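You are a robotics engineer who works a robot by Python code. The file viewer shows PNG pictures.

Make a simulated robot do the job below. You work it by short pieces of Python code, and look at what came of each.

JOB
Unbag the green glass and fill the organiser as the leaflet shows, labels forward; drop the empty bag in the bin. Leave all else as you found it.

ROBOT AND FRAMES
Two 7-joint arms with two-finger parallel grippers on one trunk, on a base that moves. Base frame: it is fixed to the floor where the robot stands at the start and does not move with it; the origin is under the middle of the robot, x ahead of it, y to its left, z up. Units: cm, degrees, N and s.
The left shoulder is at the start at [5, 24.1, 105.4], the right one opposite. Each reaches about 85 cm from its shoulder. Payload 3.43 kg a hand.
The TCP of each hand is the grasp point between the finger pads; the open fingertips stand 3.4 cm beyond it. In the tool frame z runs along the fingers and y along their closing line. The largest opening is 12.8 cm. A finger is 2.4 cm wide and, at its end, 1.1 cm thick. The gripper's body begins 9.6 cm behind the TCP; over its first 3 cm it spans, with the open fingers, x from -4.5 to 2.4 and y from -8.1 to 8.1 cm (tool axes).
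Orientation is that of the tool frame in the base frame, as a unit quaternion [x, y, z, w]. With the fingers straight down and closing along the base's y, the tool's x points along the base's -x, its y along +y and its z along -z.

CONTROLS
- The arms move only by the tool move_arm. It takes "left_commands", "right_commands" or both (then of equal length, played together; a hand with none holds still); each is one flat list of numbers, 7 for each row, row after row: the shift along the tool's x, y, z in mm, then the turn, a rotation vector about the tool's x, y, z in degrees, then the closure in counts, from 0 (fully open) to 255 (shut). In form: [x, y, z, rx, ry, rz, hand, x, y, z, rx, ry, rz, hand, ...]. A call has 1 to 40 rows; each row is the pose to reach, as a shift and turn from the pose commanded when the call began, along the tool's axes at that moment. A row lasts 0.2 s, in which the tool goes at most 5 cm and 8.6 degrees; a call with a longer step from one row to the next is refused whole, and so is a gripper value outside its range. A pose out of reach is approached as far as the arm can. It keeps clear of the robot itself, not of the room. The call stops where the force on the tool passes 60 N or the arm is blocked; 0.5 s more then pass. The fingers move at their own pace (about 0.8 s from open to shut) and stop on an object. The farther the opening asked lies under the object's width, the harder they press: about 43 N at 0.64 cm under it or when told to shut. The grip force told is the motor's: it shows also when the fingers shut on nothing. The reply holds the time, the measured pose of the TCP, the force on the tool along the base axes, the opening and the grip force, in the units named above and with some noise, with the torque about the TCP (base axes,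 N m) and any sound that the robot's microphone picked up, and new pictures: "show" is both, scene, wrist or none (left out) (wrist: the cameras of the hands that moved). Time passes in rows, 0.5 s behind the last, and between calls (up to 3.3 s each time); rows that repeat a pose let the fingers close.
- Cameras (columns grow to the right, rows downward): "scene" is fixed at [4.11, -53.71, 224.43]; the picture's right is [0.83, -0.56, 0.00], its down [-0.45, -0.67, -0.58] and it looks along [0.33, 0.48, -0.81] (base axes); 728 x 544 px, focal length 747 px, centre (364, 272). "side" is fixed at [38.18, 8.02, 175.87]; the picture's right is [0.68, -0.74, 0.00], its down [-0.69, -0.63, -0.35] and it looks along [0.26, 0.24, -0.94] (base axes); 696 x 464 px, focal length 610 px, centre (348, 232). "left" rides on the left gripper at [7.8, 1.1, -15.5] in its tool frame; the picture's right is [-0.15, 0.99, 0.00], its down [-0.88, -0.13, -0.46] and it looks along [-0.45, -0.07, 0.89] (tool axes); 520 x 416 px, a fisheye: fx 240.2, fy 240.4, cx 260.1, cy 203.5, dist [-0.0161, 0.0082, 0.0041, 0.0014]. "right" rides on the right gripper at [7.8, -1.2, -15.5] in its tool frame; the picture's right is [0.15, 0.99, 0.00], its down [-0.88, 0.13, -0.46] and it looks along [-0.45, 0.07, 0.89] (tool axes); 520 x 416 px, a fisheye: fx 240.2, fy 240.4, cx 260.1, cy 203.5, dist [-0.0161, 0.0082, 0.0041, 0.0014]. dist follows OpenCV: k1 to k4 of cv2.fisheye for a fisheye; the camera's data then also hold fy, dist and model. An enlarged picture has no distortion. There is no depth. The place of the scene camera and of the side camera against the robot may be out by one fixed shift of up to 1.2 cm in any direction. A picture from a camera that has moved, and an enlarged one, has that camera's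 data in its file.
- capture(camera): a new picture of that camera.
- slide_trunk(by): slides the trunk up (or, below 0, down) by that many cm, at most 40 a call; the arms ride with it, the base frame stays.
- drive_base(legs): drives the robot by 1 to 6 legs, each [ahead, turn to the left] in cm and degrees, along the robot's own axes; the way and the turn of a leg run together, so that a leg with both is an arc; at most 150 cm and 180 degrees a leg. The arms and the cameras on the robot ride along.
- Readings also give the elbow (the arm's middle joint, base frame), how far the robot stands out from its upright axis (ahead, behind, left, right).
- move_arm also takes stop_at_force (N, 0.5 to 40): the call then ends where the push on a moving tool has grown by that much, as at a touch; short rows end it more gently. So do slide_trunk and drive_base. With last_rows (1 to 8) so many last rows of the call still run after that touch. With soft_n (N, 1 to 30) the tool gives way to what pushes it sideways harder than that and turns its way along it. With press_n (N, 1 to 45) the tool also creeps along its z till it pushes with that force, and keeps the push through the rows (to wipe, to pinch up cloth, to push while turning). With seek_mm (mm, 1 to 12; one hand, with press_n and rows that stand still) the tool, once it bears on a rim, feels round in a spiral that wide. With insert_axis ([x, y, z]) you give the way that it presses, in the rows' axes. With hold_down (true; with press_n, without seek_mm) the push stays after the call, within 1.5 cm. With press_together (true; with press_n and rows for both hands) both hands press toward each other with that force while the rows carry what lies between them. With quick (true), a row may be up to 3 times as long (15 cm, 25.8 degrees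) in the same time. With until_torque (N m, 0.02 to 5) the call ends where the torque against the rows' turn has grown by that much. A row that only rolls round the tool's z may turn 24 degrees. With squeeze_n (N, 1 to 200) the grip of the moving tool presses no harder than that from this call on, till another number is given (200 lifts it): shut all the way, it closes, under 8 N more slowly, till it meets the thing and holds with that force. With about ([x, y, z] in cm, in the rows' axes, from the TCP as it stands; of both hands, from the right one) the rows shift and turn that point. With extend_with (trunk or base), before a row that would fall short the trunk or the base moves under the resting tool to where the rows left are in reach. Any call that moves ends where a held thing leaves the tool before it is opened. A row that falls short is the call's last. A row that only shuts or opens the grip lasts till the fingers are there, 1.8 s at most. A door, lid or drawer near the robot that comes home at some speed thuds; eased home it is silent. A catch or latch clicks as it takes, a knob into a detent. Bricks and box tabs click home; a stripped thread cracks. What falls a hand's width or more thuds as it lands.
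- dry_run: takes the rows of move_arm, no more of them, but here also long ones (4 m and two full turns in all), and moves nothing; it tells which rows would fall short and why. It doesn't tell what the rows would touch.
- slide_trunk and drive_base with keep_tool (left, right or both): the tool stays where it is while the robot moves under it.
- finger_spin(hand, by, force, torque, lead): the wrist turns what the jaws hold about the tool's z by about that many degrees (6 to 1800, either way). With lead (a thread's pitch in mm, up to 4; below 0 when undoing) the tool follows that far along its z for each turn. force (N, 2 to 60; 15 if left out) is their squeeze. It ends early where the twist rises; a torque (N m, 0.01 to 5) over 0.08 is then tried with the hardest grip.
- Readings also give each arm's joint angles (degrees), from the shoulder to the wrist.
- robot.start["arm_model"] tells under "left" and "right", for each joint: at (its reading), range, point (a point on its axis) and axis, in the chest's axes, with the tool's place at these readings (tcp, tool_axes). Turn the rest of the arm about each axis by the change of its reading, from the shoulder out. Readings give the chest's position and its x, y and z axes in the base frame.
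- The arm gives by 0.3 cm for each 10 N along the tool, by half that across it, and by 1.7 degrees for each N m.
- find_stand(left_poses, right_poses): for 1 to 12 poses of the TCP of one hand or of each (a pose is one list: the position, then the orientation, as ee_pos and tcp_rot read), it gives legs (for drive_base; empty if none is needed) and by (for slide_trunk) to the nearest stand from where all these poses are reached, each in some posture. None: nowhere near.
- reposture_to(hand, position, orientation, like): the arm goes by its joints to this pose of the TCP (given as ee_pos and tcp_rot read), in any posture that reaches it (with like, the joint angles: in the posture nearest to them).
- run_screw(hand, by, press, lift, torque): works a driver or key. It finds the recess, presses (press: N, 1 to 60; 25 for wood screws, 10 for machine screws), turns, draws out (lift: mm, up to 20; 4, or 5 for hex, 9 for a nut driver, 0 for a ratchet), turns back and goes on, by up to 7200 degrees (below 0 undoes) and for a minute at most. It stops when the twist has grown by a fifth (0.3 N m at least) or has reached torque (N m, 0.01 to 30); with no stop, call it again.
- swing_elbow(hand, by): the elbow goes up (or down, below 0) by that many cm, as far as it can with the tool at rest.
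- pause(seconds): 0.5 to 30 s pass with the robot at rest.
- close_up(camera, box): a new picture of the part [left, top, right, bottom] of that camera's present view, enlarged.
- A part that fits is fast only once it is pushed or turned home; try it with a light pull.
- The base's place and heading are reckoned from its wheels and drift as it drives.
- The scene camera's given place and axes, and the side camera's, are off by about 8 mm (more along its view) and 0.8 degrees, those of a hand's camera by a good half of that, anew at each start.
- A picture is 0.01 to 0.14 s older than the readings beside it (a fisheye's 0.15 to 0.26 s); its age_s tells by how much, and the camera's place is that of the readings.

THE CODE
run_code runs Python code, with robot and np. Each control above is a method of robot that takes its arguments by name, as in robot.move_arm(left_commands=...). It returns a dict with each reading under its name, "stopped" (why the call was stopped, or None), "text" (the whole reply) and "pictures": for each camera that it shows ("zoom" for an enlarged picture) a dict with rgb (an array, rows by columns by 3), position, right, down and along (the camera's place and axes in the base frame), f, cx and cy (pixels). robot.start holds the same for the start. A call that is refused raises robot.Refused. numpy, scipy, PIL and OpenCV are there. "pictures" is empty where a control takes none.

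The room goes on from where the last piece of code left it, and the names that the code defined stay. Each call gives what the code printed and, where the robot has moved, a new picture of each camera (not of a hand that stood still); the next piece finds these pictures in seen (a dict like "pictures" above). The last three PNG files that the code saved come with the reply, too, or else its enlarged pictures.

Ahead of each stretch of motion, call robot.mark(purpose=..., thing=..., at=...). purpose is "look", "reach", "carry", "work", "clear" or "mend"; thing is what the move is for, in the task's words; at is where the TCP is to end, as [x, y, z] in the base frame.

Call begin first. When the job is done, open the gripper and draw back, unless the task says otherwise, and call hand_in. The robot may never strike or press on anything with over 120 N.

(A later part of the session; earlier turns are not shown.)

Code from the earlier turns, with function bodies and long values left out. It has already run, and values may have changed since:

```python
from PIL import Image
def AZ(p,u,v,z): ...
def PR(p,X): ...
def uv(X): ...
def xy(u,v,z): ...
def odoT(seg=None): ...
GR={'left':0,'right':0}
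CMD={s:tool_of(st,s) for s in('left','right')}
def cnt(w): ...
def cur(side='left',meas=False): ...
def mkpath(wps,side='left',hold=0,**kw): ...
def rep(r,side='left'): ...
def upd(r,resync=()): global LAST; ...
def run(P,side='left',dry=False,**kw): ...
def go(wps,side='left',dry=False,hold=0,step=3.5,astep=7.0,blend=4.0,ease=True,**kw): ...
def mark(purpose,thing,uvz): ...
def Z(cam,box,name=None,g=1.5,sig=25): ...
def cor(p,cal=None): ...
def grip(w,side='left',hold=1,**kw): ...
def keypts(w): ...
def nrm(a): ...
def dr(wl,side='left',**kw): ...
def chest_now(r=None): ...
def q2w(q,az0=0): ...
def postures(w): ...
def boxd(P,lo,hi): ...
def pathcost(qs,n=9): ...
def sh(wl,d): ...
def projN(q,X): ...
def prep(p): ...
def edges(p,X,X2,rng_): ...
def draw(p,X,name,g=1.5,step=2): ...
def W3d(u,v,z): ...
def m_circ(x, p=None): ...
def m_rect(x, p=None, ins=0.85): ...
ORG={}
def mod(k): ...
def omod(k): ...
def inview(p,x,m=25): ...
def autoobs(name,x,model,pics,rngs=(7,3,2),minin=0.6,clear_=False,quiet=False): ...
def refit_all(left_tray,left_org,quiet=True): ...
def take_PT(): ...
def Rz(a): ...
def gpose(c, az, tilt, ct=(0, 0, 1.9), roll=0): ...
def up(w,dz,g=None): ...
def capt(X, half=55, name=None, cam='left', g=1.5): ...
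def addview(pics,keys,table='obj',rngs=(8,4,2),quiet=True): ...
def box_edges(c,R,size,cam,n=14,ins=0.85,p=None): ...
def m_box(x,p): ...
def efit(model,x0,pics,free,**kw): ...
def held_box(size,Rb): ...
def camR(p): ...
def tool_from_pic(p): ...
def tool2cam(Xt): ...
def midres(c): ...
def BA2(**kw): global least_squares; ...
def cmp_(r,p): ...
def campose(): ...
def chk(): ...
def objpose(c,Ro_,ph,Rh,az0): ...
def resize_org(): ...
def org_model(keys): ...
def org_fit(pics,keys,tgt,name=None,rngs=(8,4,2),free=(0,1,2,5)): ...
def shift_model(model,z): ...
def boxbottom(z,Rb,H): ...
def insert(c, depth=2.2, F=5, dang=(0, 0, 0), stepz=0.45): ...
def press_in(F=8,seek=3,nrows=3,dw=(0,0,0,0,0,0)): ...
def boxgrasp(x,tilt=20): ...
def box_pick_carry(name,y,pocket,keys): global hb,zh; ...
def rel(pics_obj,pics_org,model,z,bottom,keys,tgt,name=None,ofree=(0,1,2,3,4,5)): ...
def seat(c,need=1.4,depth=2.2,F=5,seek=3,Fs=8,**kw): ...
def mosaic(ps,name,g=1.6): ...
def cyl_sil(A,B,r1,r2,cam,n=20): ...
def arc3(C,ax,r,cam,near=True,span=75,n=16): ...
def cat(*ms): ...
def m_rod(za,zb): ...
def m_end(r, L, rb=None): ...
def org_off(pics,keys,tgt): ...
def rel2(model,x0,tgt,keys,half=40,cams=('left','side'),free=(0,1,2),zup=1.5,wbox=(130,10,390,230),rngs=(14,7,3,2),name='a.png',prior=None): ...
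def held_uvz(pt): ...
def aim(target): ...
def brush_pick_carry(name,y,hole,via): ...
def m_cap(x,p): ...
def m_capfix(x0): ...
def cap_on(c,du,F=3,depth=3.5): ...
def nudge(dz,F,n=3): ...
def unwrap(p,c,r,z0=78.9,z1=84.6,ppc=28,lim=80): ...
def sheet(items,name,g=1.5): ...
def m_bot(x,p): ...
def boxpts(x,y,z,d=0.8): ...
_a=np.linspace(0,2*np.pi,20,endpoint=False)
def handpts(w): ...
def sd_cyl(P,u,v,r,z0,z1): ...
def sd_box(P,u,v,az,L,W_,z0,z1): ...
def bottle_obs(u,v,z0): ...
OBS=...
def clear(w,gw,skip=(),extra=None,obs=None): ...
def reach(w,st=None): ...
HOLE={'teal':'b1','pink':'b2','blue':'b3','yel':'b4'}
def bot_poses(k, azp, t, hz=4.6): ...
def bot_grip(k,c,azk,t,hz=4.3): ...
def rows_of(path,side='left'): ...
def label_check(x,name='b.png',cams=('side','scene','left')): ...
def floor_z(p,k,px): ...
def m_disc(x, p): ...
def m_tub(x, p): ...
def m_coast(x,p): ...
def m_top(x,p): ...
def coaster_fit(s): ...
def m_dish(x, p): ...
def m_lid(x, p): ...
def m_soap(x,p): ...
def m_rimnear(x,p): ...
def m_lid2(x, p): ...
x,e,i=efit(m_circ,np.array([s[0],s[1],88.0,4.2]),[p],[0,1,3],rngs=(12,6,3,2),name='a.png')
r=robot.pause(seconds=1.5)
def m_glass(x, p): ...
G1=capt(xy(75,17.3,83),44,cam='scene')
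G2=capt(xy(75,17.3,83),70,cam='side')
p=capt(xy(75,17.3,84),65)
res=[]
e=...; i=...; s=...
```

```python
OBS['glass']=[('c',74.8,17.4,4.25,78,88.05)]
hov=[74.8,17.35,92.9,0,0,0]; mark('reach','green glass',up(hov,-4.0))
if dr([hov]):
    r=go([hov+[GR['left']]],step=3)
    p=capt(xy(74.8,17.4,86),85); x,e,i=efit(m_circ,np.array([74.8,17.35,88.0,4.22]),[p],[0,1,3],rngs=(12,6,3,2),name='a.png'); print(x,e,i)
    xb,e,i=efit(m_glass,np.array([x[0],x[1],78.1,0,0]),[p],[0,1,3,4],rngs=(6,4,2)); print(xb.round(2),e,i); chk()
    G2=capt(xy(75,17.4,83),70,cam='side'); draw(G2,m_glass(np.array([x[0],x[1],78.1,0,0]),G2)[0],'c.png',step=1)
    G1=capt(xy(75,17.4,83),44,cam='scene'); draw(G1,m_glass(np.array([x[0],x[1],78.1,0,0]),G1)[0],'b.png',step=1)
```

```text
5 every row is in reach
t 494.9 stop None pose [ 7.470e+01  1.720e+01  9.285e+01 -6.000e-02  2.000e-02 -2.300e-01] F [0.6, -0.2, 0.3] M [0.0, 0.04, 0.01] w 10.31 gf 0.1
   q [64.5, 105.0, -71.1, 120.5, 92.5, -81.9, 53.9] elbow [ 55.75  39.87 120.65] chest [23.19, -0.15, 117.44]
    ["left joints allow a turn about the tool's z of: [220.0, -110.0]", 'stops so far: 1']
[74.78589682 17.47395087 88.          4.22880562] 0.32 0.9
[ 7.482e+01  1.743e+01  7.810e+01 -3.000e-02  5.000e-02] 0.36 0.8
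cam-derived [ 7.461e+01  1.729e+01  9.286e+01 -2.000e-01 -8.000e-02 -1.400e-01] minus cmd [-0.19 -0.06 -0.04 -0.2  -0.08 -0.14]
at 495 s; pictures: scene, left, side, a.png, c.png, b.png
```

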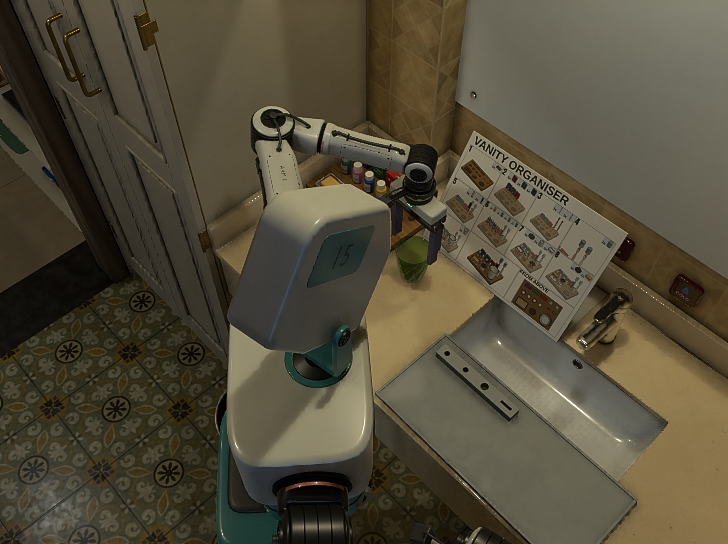

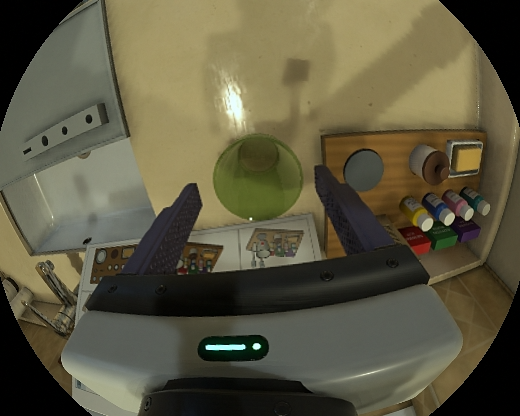

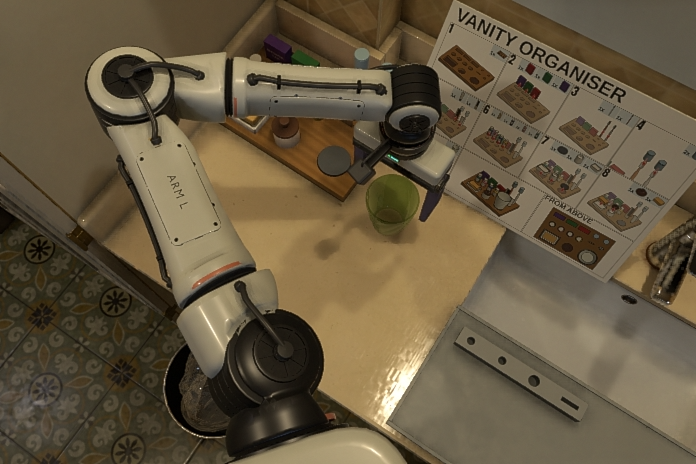

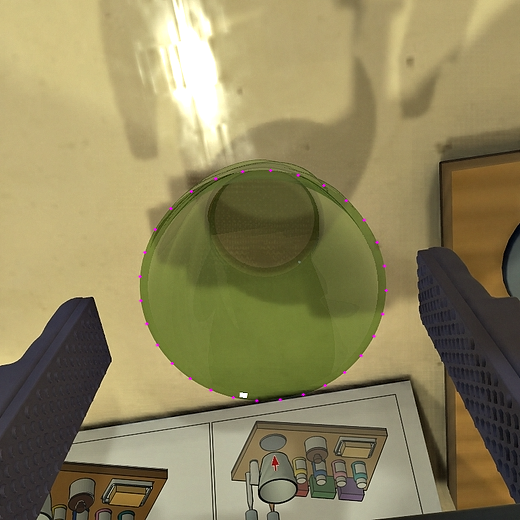

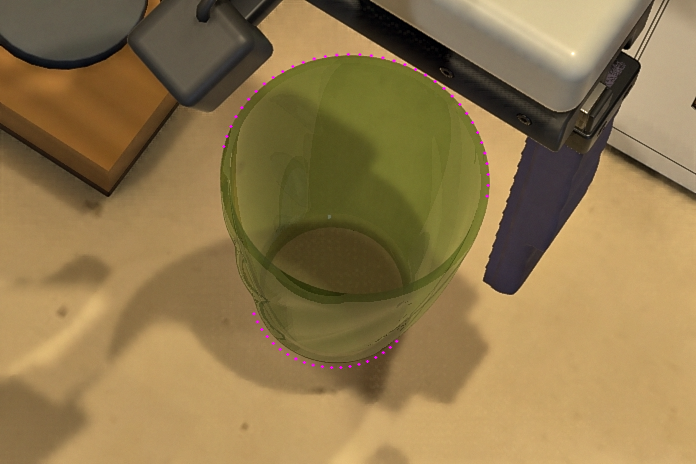

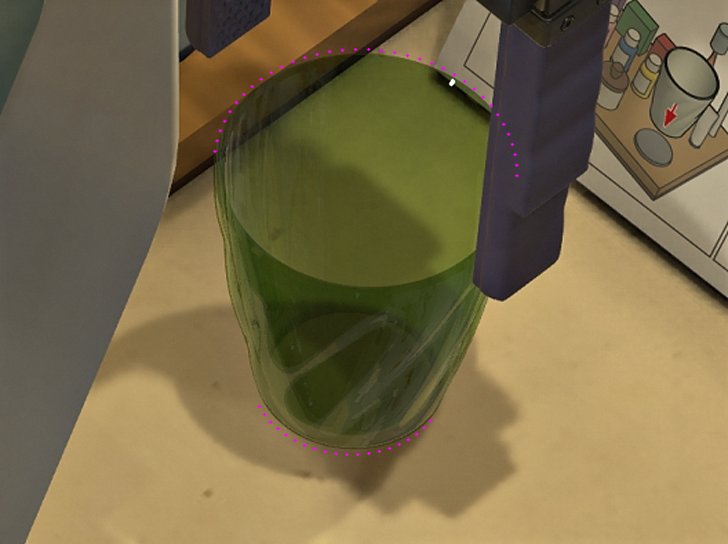

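```python
g=aim([74.8,17.45,89.1,0,0,0])
r=go([g+[GR['left']]],step=1.8,stop_at_force=4)
if not r['stopped']:
    r=grip(0,squeeze_n=30)
    if 7.9<r['left_gripper_width']<8.6:
        P_,R_=campose(); ph=R_.T@(xy(74.8,17.45,78.1)-P_); ph[1]=0; print(ph)
        t=ORG['glass']; hov=gpose((t[0],t[1]-0.12,80.7+0.8),0,0,ct=ph); g=list(cur())
        wl=[up(g,5.5),up(hov,2.2),hov]
        P=mkpath(wl,blend=2.5); print([clear(list(w_),8.4,('glass',),extra=np.vstack([np.c_[2.9*np.cos(_a),2.9*np.sin(_a),np.full(20,ph[2])],np.c_[4.25*np.cos(_a),4.25*np.sin(_a),np.full(20,ph[2]-9.9)]])) for w_ in P])
        if dr(wl,blend=2.5):
            mark('carry','green glass',up(hov,-0.8)); r=go(wl,blend=2.5,step=2.5)
            x0=np.r_[held_uvz(ph),0,0]; print(x0)
            pa=capt(xy(t[0],t[1],84),80,'b.png'); pb=capt(xy(t[0],t[1],85),62,'c.png',cam='side')
```

```text
cmd-cam [0.19 0.06 0.04 0.2  0.08 0.14]
t 496.9 stop None pose [ 7.497e+01  1.732e+01  8.897e+01 -6.000e-02  2.000e-02 -2.300e-01] F [0.5, -0.9, -0.1] M [-0.04, 0.01, -0.03] w 10.31 gf 0.1
   q [61.1, 103.4, -75.4, 118.9, 89.0, -75.0, 54.0] elbow [ 56.8   39.7  120.53] chest [23.2, -0.15, 117.44]
    ["left joints allow a turn about the tool's z of: [220.0, -110.0]", 'stops so far: 1']
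t 498.1 stop None pose [ 7.482e+01  1.747e+01  8.896e+01 -5.000e-02  4.500e-01  1.400e-01] F [1.3, -0.6, -0.4] M [-0.03, -0.03, 0.01] w 8.4 gf 28.4
   q [61.1, 104.1, -75.7, 119.4, 88.9, -74.1, 53.8] elbow [ 56.36  39.78 120.39] chest [23.2, -0.15, 117.44]
    ["left joints allow a turn about the tool's z of: [220.0, -110.0]", 'stops so far: 1']
[ 0.20637221  0.         10.78188776]
[(1.16, 'counter'), (3.3, 'counter'), (5.3, 'org'), (3.8, 'org'), (3.37, 'org'), (3.09, 'coaster'), (3.05, 'coaster'), (1.77, 'coaster'), (0.85, 'coaster')]
9 every row is in reach
t 500.7 stop None pose [78.19 30.73 92.27 -0.17  0.36 -0.21] F [-0.3, -0.1, -1.9] M [0.0, 0.01, 0.01] w 8.4 gf 28.1
   q [66.3, 114.9, -78.9, 103.2, 96.8, -77.4, 26.1] elbow [ 50.84  41.97 122.13] chest [22.97, -0.27, 117.18]
    ["left joints allow a turn about the tool's z of: [190.0, -140.0]", 'stops so far: 1']
[77.82972177 30.78868123 81.4923469   0.          0.        ]
at 501 s; pictures: scene, left, side, b.png, c.png
```

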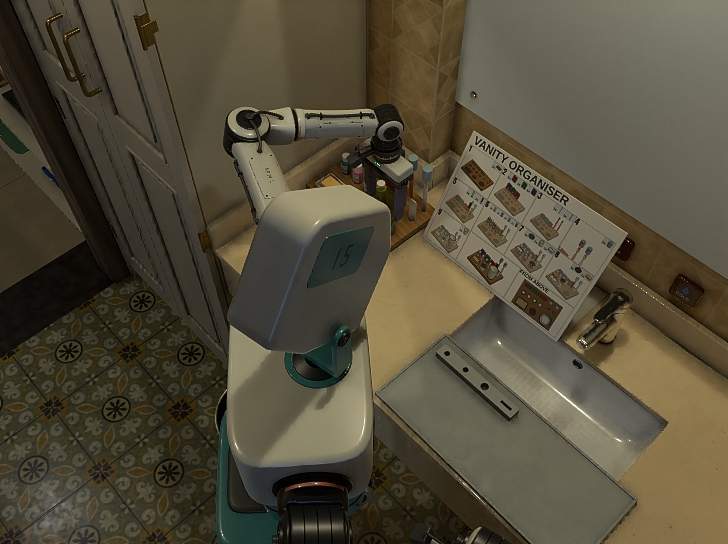

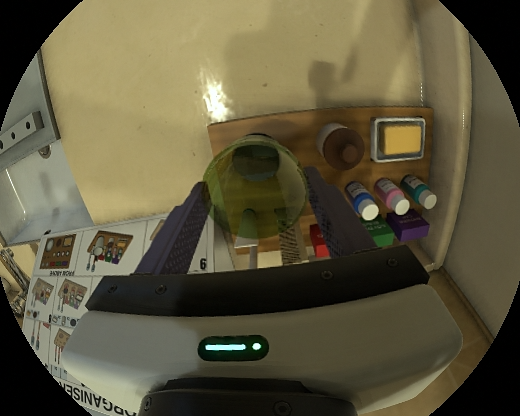

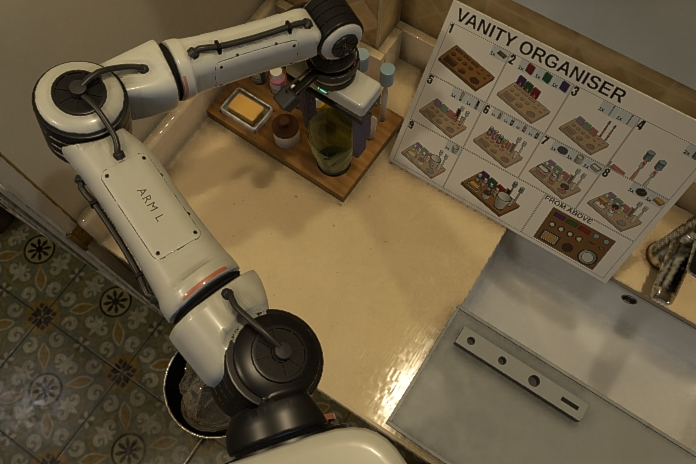

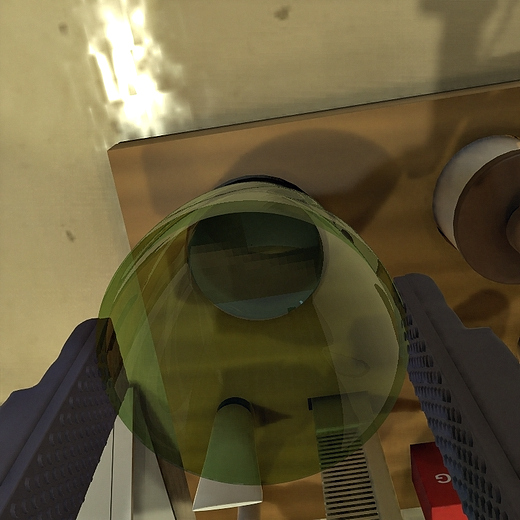

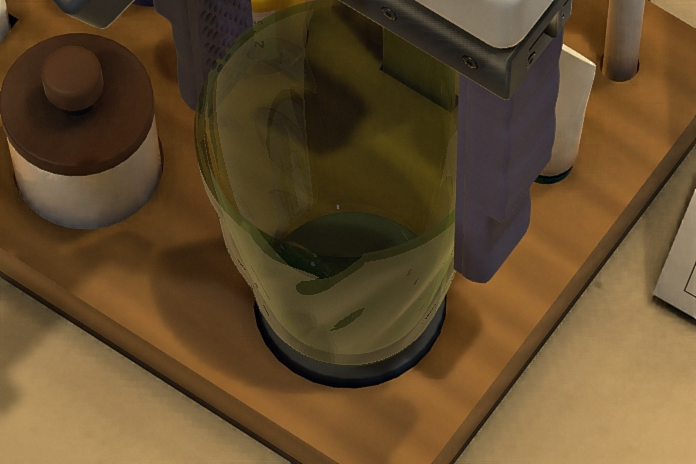

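```python
def m_glass2(x,p):
    C=xy(*(np.array(x[:3])+p['off'])); cam=cor(p)['position']; ax=nrm(xy(x[3]/10,x[4]/10,1))
    if p['cam']=='left': return cat(arc3(C+9.9*ax,ax,4.23,cam,near=False,span=55,n=30),arc3(C+9.9*ax,ax,4.23,cam,span=55,n=30))
    return cat(arc3(C+9.9*ax,ax,4.23,cam,span=70,n=30),arc3(C+0.05*ax,ax,2.83,cam,span=60,n=26))
def m_rimarc(x,p): return arc3(xy(*x[:3]),np.array([0,0,1.]),2.978,cor(p)['position'],span=22 if p['cam']=='left' else 65,n=20)
pb['off']=np.array([0.03,0.02,0]); cc=uv(AZ(pa,108,150,80.4)); print('front corner seen',cc.round(2),uv(AZ(pb,433,464,80.4)).round(2))
pa['off']=np.array([0.0,-0.12,0])
xx,e,i=efit(m_glass2,x0+[0.05,0.12,0,0,0],[pa,pb],[0,1,2,3,4],rngs=(8,5,3,2),prior=[1,1,0.2,0.3,0.3]); print(xx.round(2),e,i)
draw(pa,m_glass2(xx,pa)[0],'a.png',step=1); draw(pb,m_glass2(xx,pb)[0],'b.png',step=1)
c=np.clip(np.array([77.96,30.93])-xx[:2],-0.3,0.3); print(c)
d=insert(np.array([c[0],c[1],-0.8]),depth=0.6,F=3.5,stepz=0.25)
pb=capt(xy(t[0],t[1],85),62,'c.png',cam='side')
```

```text
front corner seen [73.12 25.7  80.4 ] [74.87 25.75 80.4 ]
[78.27 31.21 80.84 -0.15 -0.16] 0.42 0.61
[-0.3        -0.28345462]
resync; dev 0.96 cm 0.4 deg
t 502.1 stop stopped in row 5 (left hand): the force on the tool changed by as much as was asked; the commanded pose now lies on the row's line, as far along as the tool got pose [77.62 30.49 91.82 -0.17  0.36 -0.21] F [0.5, 0.7, -1.9] M [0.01, -0.05, -0.02] w 8.4 gf 28.7
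   q [66.0, 115.3, -79.6, 104.5, 96.6, -76.3, 26.9] elbow [ 50.63  41.8  122.25] chest [22.96, -0.28, 117.18]
    ["left joints allow a turn about the tool's z of: [200.0, -140.0]", 'stops so far: 1', "stopped in row 5 (left hand): the force on the tool changed by as much as was asked; the commanded pose now lies on the row's line, as far along as the tool got"]
below the rim by -0.41
at 502 s; pictures: scene, left, side, a.png, b.png, c.png
```

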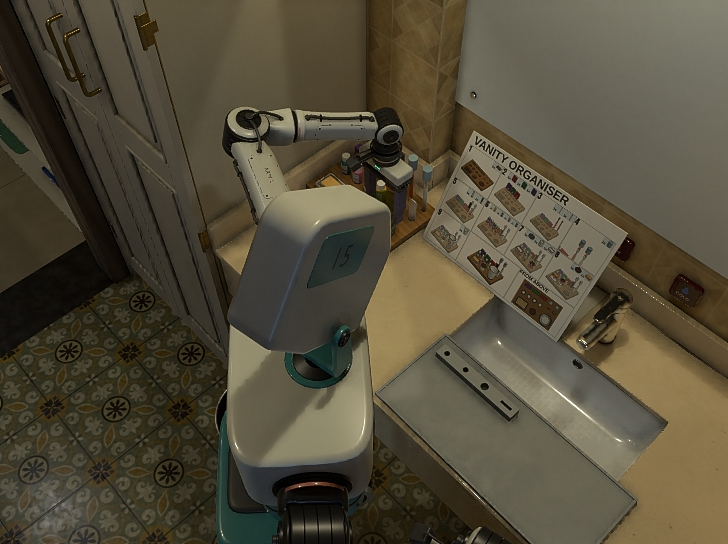

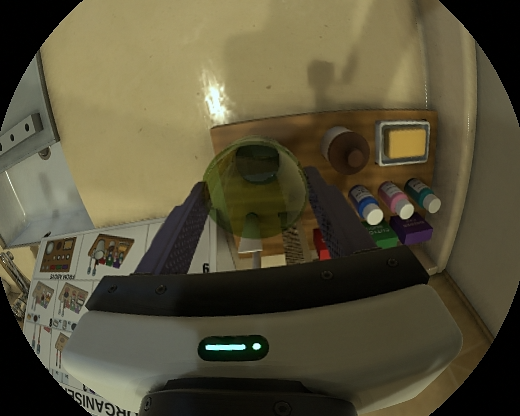

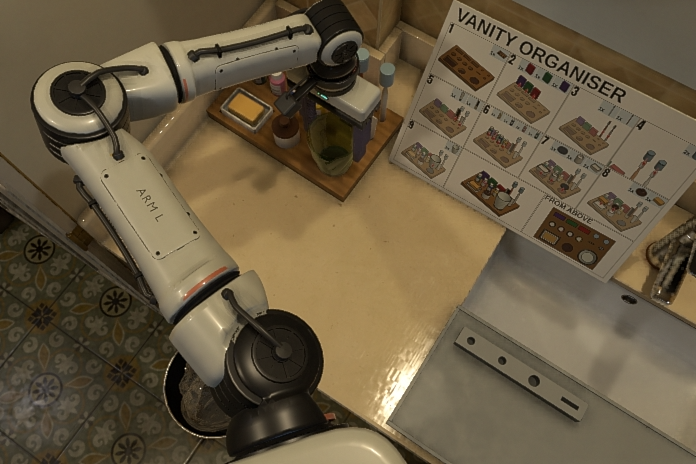

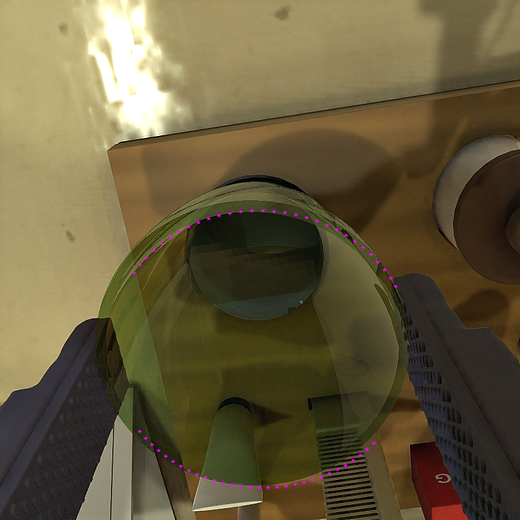

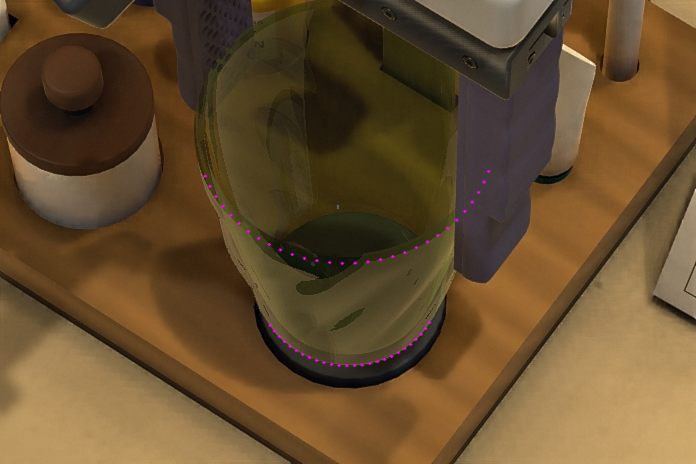

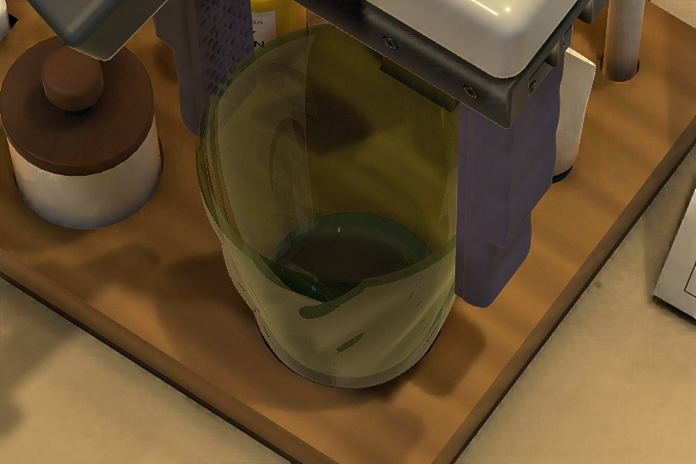

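```python
pa=capt(xy(t[0],t[1],84),80); pb=capt(xy(t[0],t[1],85),62,cam='side'); pz=capt(xy(t[0]-1,t[1]-0.5,81),30,'c.png',cam='side',g=2.2)
pb['off']=np.array([0.03,0.02,0]); pz['off']=pb['off']
cc=uv(AZ(pa,*PR(pa,xy(73.12,25.7,80.4)),80.4)); pa['off']=np.zeros(3)
x0=np.r_[held_uvz(ph),0,0]; print(x0.round(2))
xl,e,i=efit(m_circ,np.array([x0[0]+0.1,x0[1],x0[2]+9.9,4.23]),[pa],[0,1],rngs=(5,3,2),name='a.png'); print('rim in hand cam',xl.round(2),e,i)
def m_foot(x,p): return arc3(xy(*(np.array(x[:3])+p['off'])),np.array([0,0,1.]),x[3],cor(p)['position'],span=62,n=30)
for z in (80.75,80.9):
    xf,e,i=efit(m_foot,np.array([77.7,30.7,z,2.85]),[pz],[0,1,3],rngs=(12,6,3,2)); print(xf.round(2),e,i)
draw(pz,np.vstack([m_foot(xf,pz)[0],m_circ(np.array([77.97,30.95,80.75,2.89]))[0][::2]]),'b.png',step=1,g=2.2)
```

```text
[77.42 30.44 81.1   0.    0.  ]
rim in hand cam [77.54 30.45 91.    4.23] 0.51 0.5
[77.74 30.81 80.75  2.88] 0.34 1.0
[77.68 30.76 80.9   2.87] 0.34 1.0
at 502 s; pictures: c.png, a.png, b.png
```

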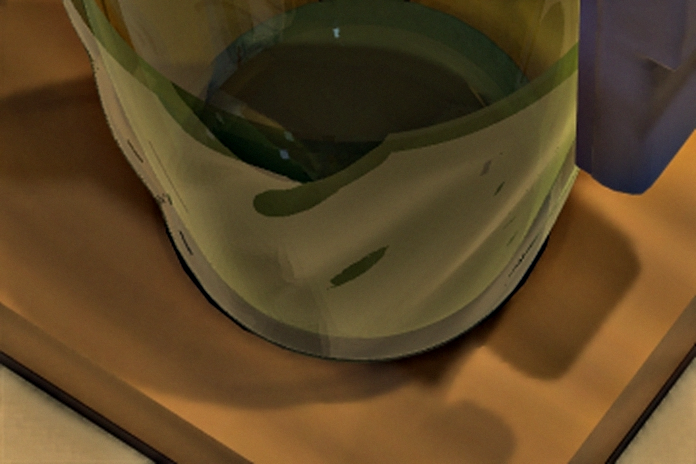

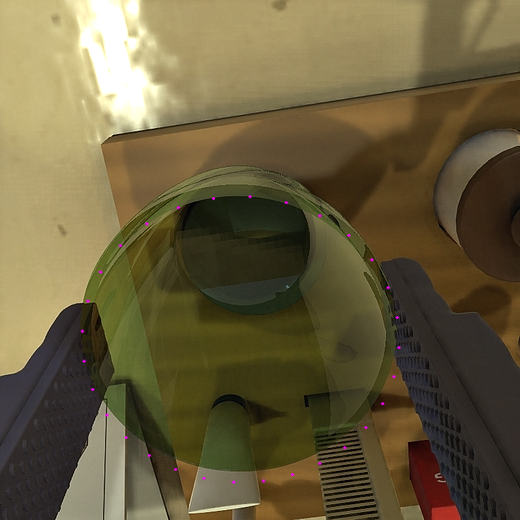

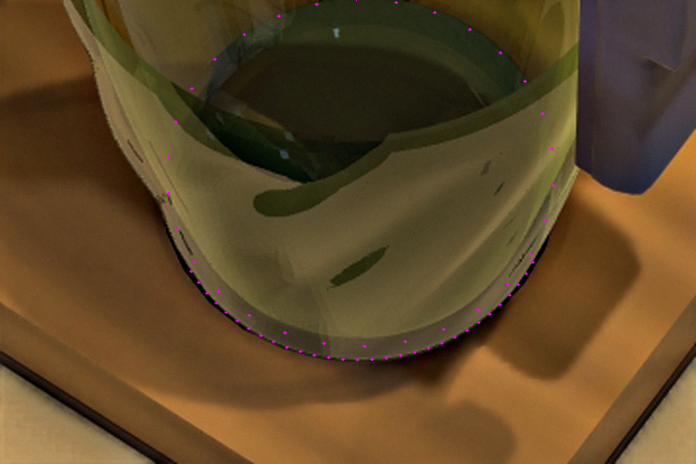

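```python
mark('mend','green glass',list(cur()+[0.25,0.15,-0.1,0,0,0]))
w0=cur(); c=np.array([0.26,0.15]); P=[list(w0+[c[0]*f,c[1]*f,0.12,0,0,0])+[GR['left']] for f in (0.6,1.0,1.0)]
P+=[list(w0+[c[0],c[1],dz,0,0,0])+[GR['left']] for dz in (-0.05,-0.2,-0.35,-0.5)]
r=run(np.array(P),stop_at_force=3.5); P_,R_=campose(); Ro,to=odoT(); CMD['left']=(Ro.T@(P_-to),Ro.T@R_)
pz=capt(xy(t[0]-1,t[1]-0.5,81),30,cam='side'); pz['off']=np.array([0.03,0.02,0])
xf,e,i=efit(m_foot,np.array([77.9,30.9,80.82,2.88]),[pz],[0,1],rngs=(8,5,3,2)); print(xf.round(2),e,i,np.round(held_uvz(ph),2))
draw(pz,m_foot(xf,pz)[0],'b.png',step=1,g=2.2)
```

```text
resync; dev 0.38 cm 0.1 deg
t 503.9 stop stopped in row 6 (left hand): the force on the tool changed by as much as was asked; the commanded pose now lies on the row's line, as far along as the tool got pose [77.92 30.48 91.75 -0.17  0.36 -0.21] F [-0.7, 1.0, -2.0] M [-0.03, 0.0, 0.01] w 8.4 gf 28.3
   q [65.8, 114.9, -79.4, 103.7, 96.7, -76.4, 26.5] elbow [ 51.01  41.98 122.58] chest [22.96, -0.28, 117.18]
    ["left joints allow a turn about the tool's z of: [190.0, -140.0]", 'stops so far: 1', "stopped in row 6 (left hand): the force on the tool changed by as much as was asked; the commanded pose now lies on the row's line, as far along as the tool got"]
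[78.02 30.91 80.82  2.88] 0.42 0.9 [77.86 30.61 81.1 ]
at 504 s; pictures: scene, side, b.png
```

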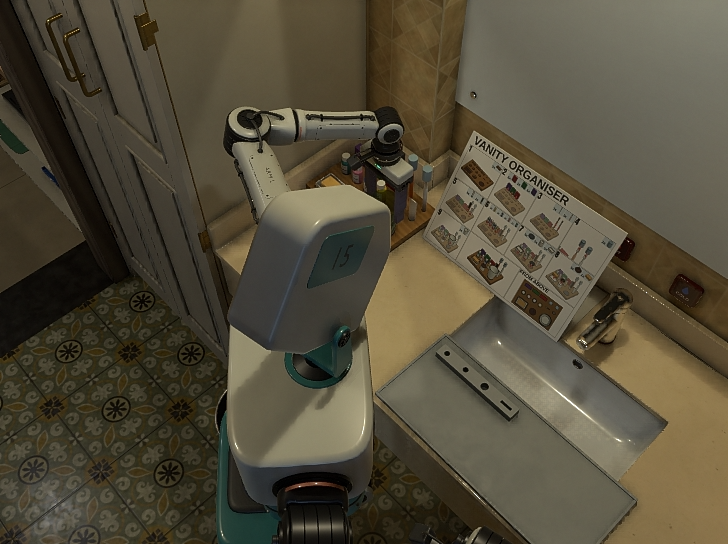

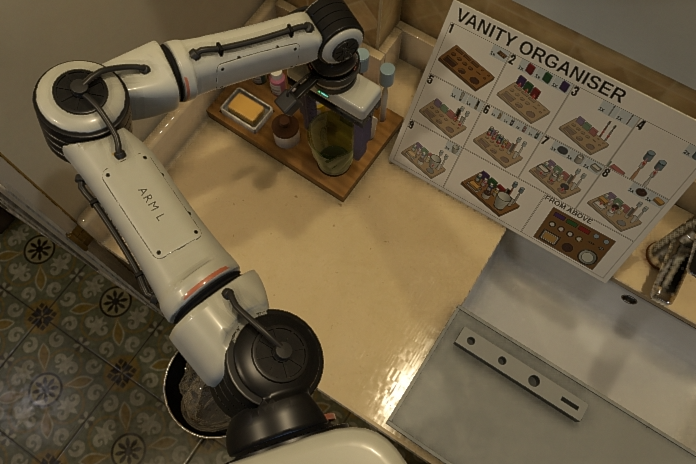

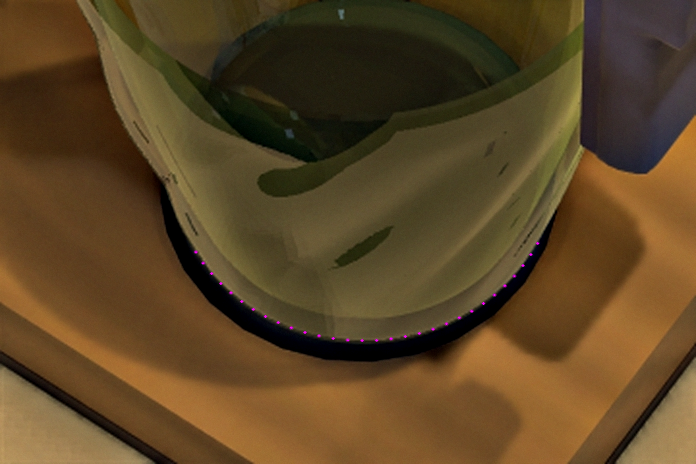

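```python
OBS['glass']=[('c',77.97,30.92,4.25,80,90.8)]
w=list(cur()); end=[62,8,104,0,0,0]
mark('clear','green glass',end)
r=run(np.array([up(w,-0.15)+[GR['left']]]+[up(w,-0.15)+[cnt(10.0)]]*2))
wl=[[w[0],w[1],w[2]+7,0,0,0,cnt(10.0)],[70,22,103,0,0,0,cnt(10.0)],end]
P=mkpath(wl,blend=2.5); print([clear(list(w_),10,()) for w_ in P[::2]])
if dr(wl,blend=2.5): r=go(wl,blend=2.5,step=3)
r=robot.pause(seconds=1.0); upd(r)
q=capt(xy(82,40,85),105,'a.png',cam='side',g=1.3); q2=capt(xy(84,40,86),60,'b.png',cam='scene',g=1.3); q3=capt(xy(82,40,84),62,'c.png',g=1.3)
```

```text
t 504.9 stop None pose [78.04 30.59 91.64 -0.17  0.36 -0.21] F [0.3, -0.1, 0.6] M [0.0, 0.03, -0.01] w 9.98 gf 0.1
   q [65.7, 114.7, -79.8, 103.6, 96.6, -76.0, 26.5] elbow [ 51.01  41.98 122.58] chest [22.95, -0.29, 117.18]
    ["left joints allow a turn about the tool's z of: [190.0, -140.0]", 'stops so far: 1']
[(0.39, 'glass'), (3.8, 'glass'), (6.62, 'glass'), (9.11, 'glass'), (12.7, 'glass'), (17.78, 'glass'), (20.61, 'glass')]
13 every row is in reach
t 508.1 stop None pose [ 6.2020e+01  8.1700e+00  1.0396e+02 -6.0000e-02 -0.0000e+00 -0.0000e+00] F [1.0, -0.1, -0.4] M [-0.02, 0.01, -0.01] w 9.98 gf 0.0
   q [64.3, 92.0, -36.4, 141.6, 113.0, -106.2, 90.9] elbow [ 60.98  36.52 118.67] chest [22.96, -0.15, 117.01]
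    ["left joints allow a turn about the tool's z of: [260.0, -80.0]", 'stops so far: 1']
at 509 s; pictures: scene, left, side, a.png, b.png, c.png
```

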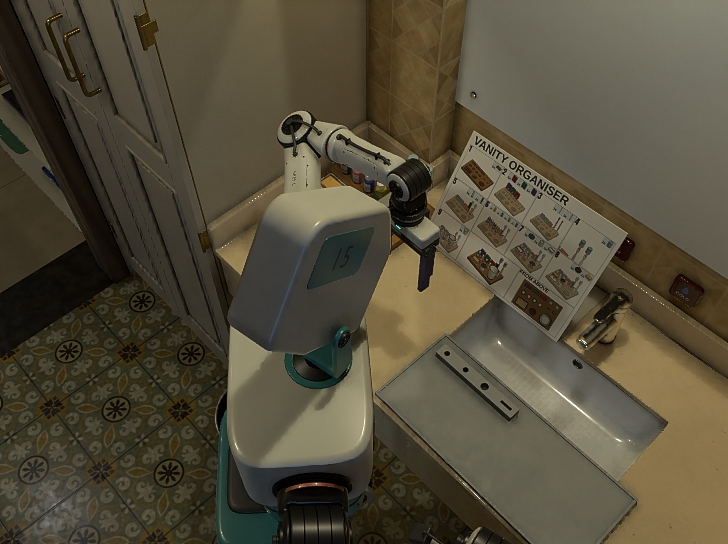

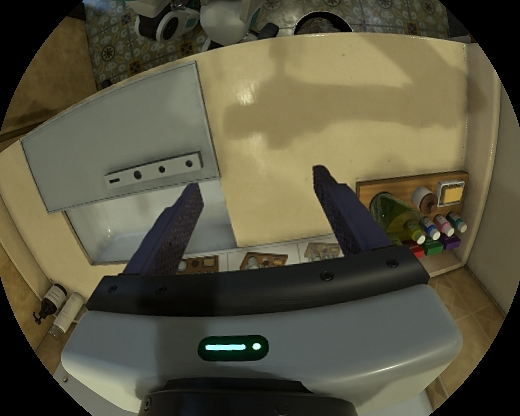

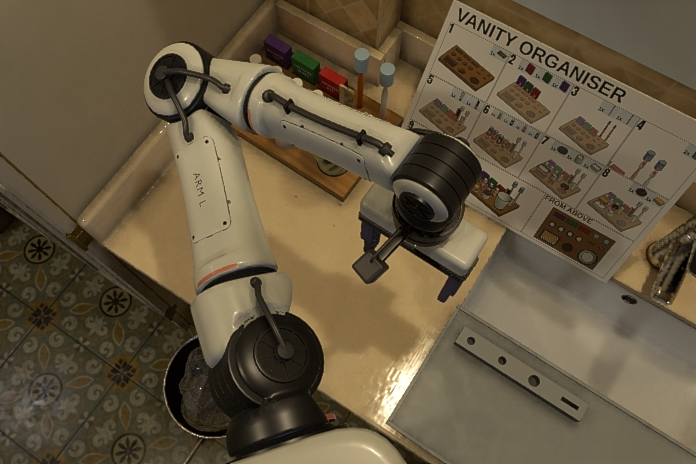

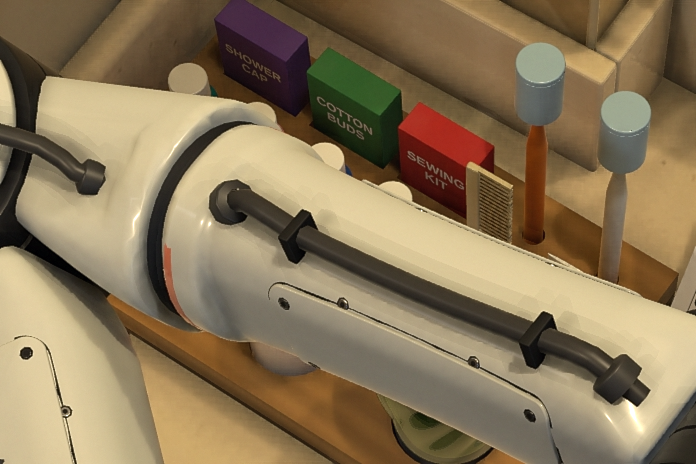

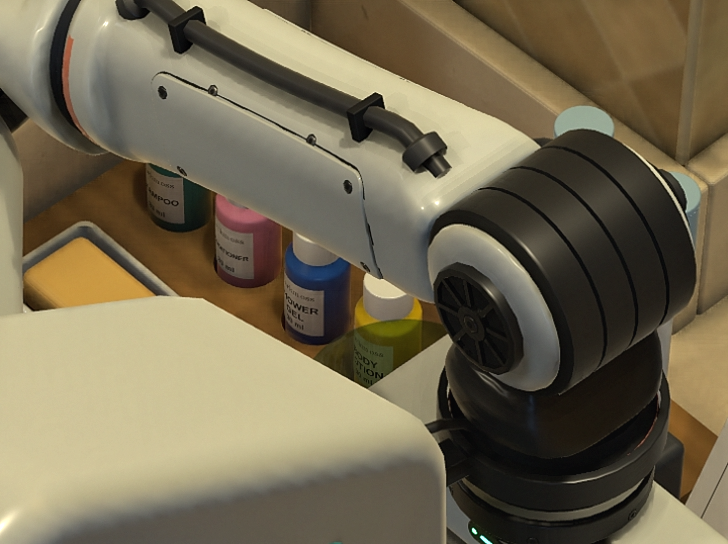

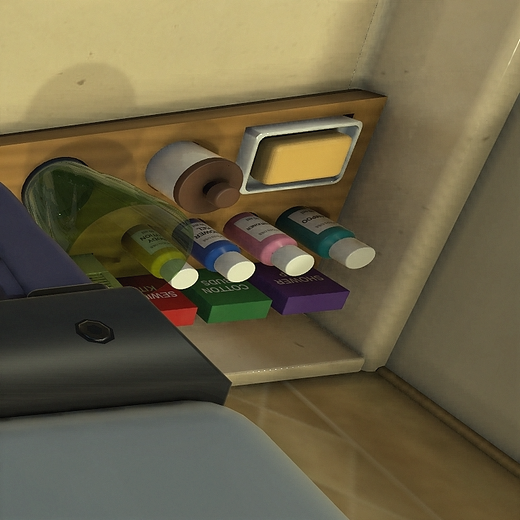

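```python
pz=capt(xy(77,30.4,81),30,cam='side'); pz['off']=np.array([0.03,0.02,0])
xf,e,i=efit(m_foot,np.array([77.98,30.9,80.82,2.88]),[pz],[0,1],rngs=(8,5,3,2)); print('glass foot',xf.round(2),e,i)
pg=capt(xy(78,31,86),40); pbn=Z('side',[150,320,260,450])
mosaic([pz,pg,pbn],'a.png',g=1.6)
items=[]
for k,hk in HOLE.items():
    h=ORG[hk]; P_=capt(xy(h[0],h[1],82.5),22,cam='scene'); items.append((k,unwrap(P_,h,1.4,z0=80.4,z1=84.4,lim=85)))
sheet(items,'b.png',g=2)
a0=robot.start['pictures']['scene']['rgb']; a1=robot.capture(camera='scene')['pictures']['scene']['rgb']; Image.fromarray(np.hstack([a0,a1]).astype(np.uint8)).save('c.png')
```

```text
glass foot [78.02 30.89 80.82  2.88] 0.51 0.77
at 509 s; pictures: a.png, b.png, c.png
```

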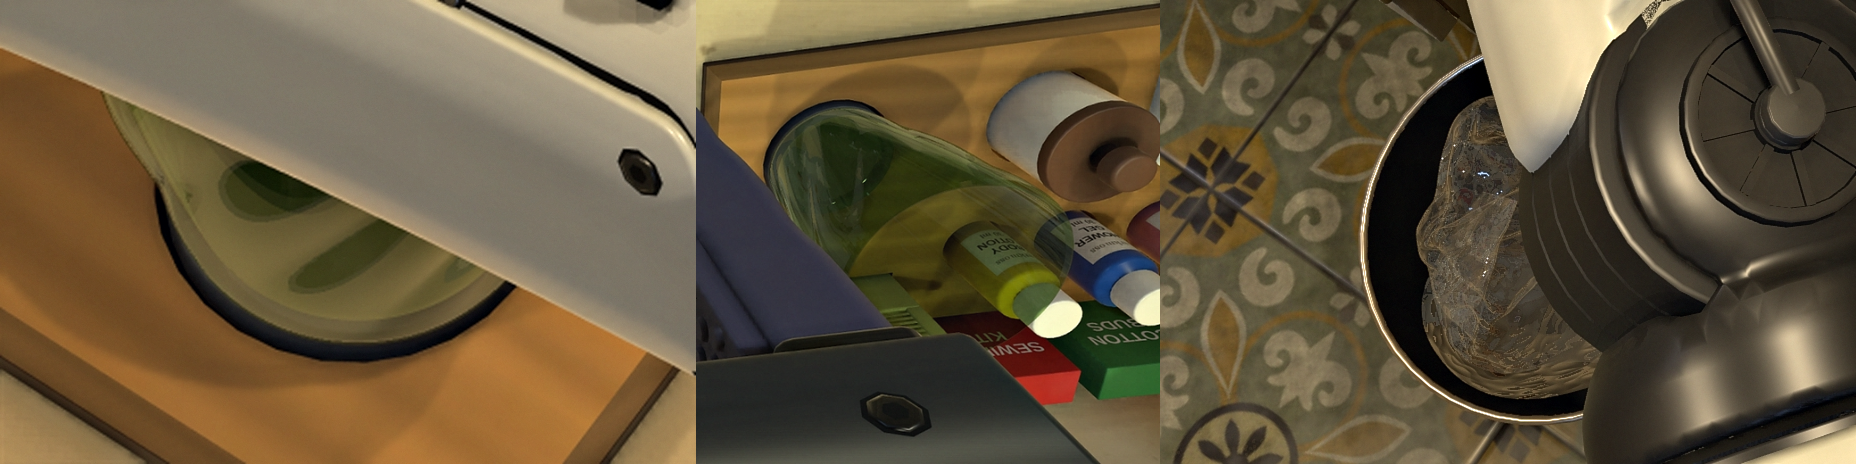

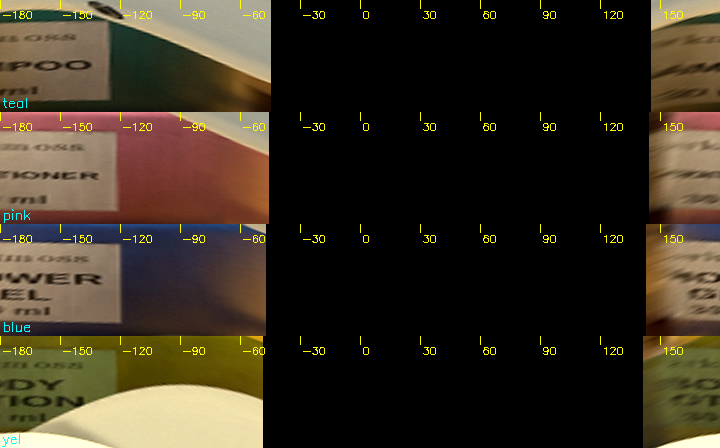

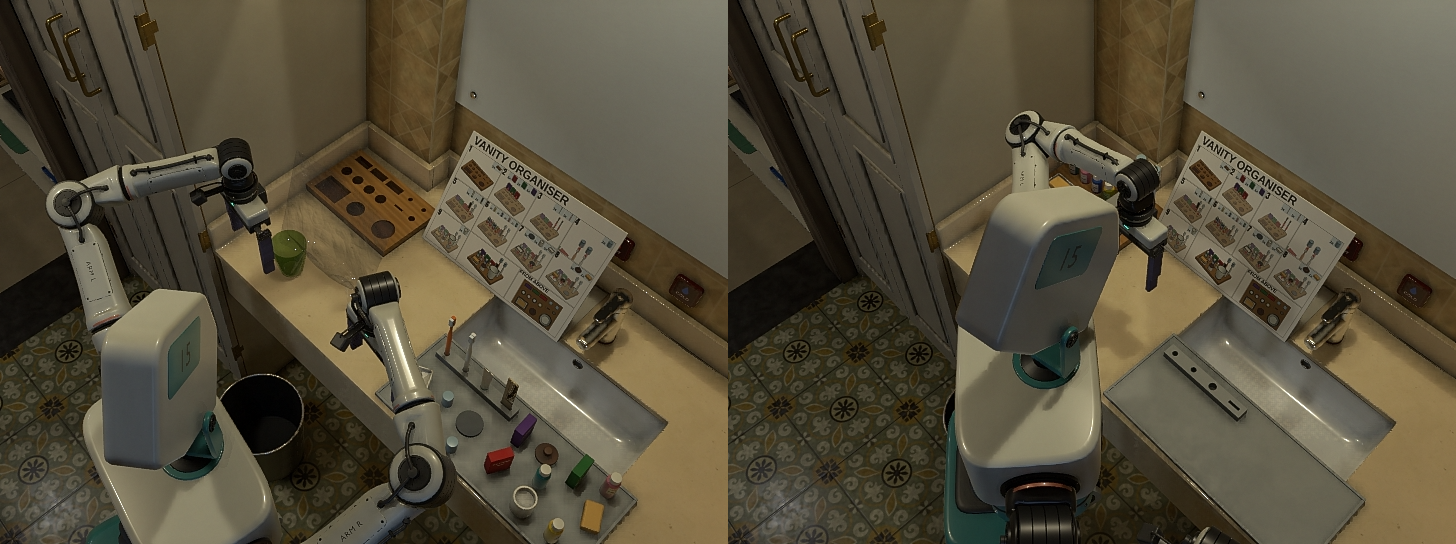

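Request:
hand_in()

```text
Handed in.
```

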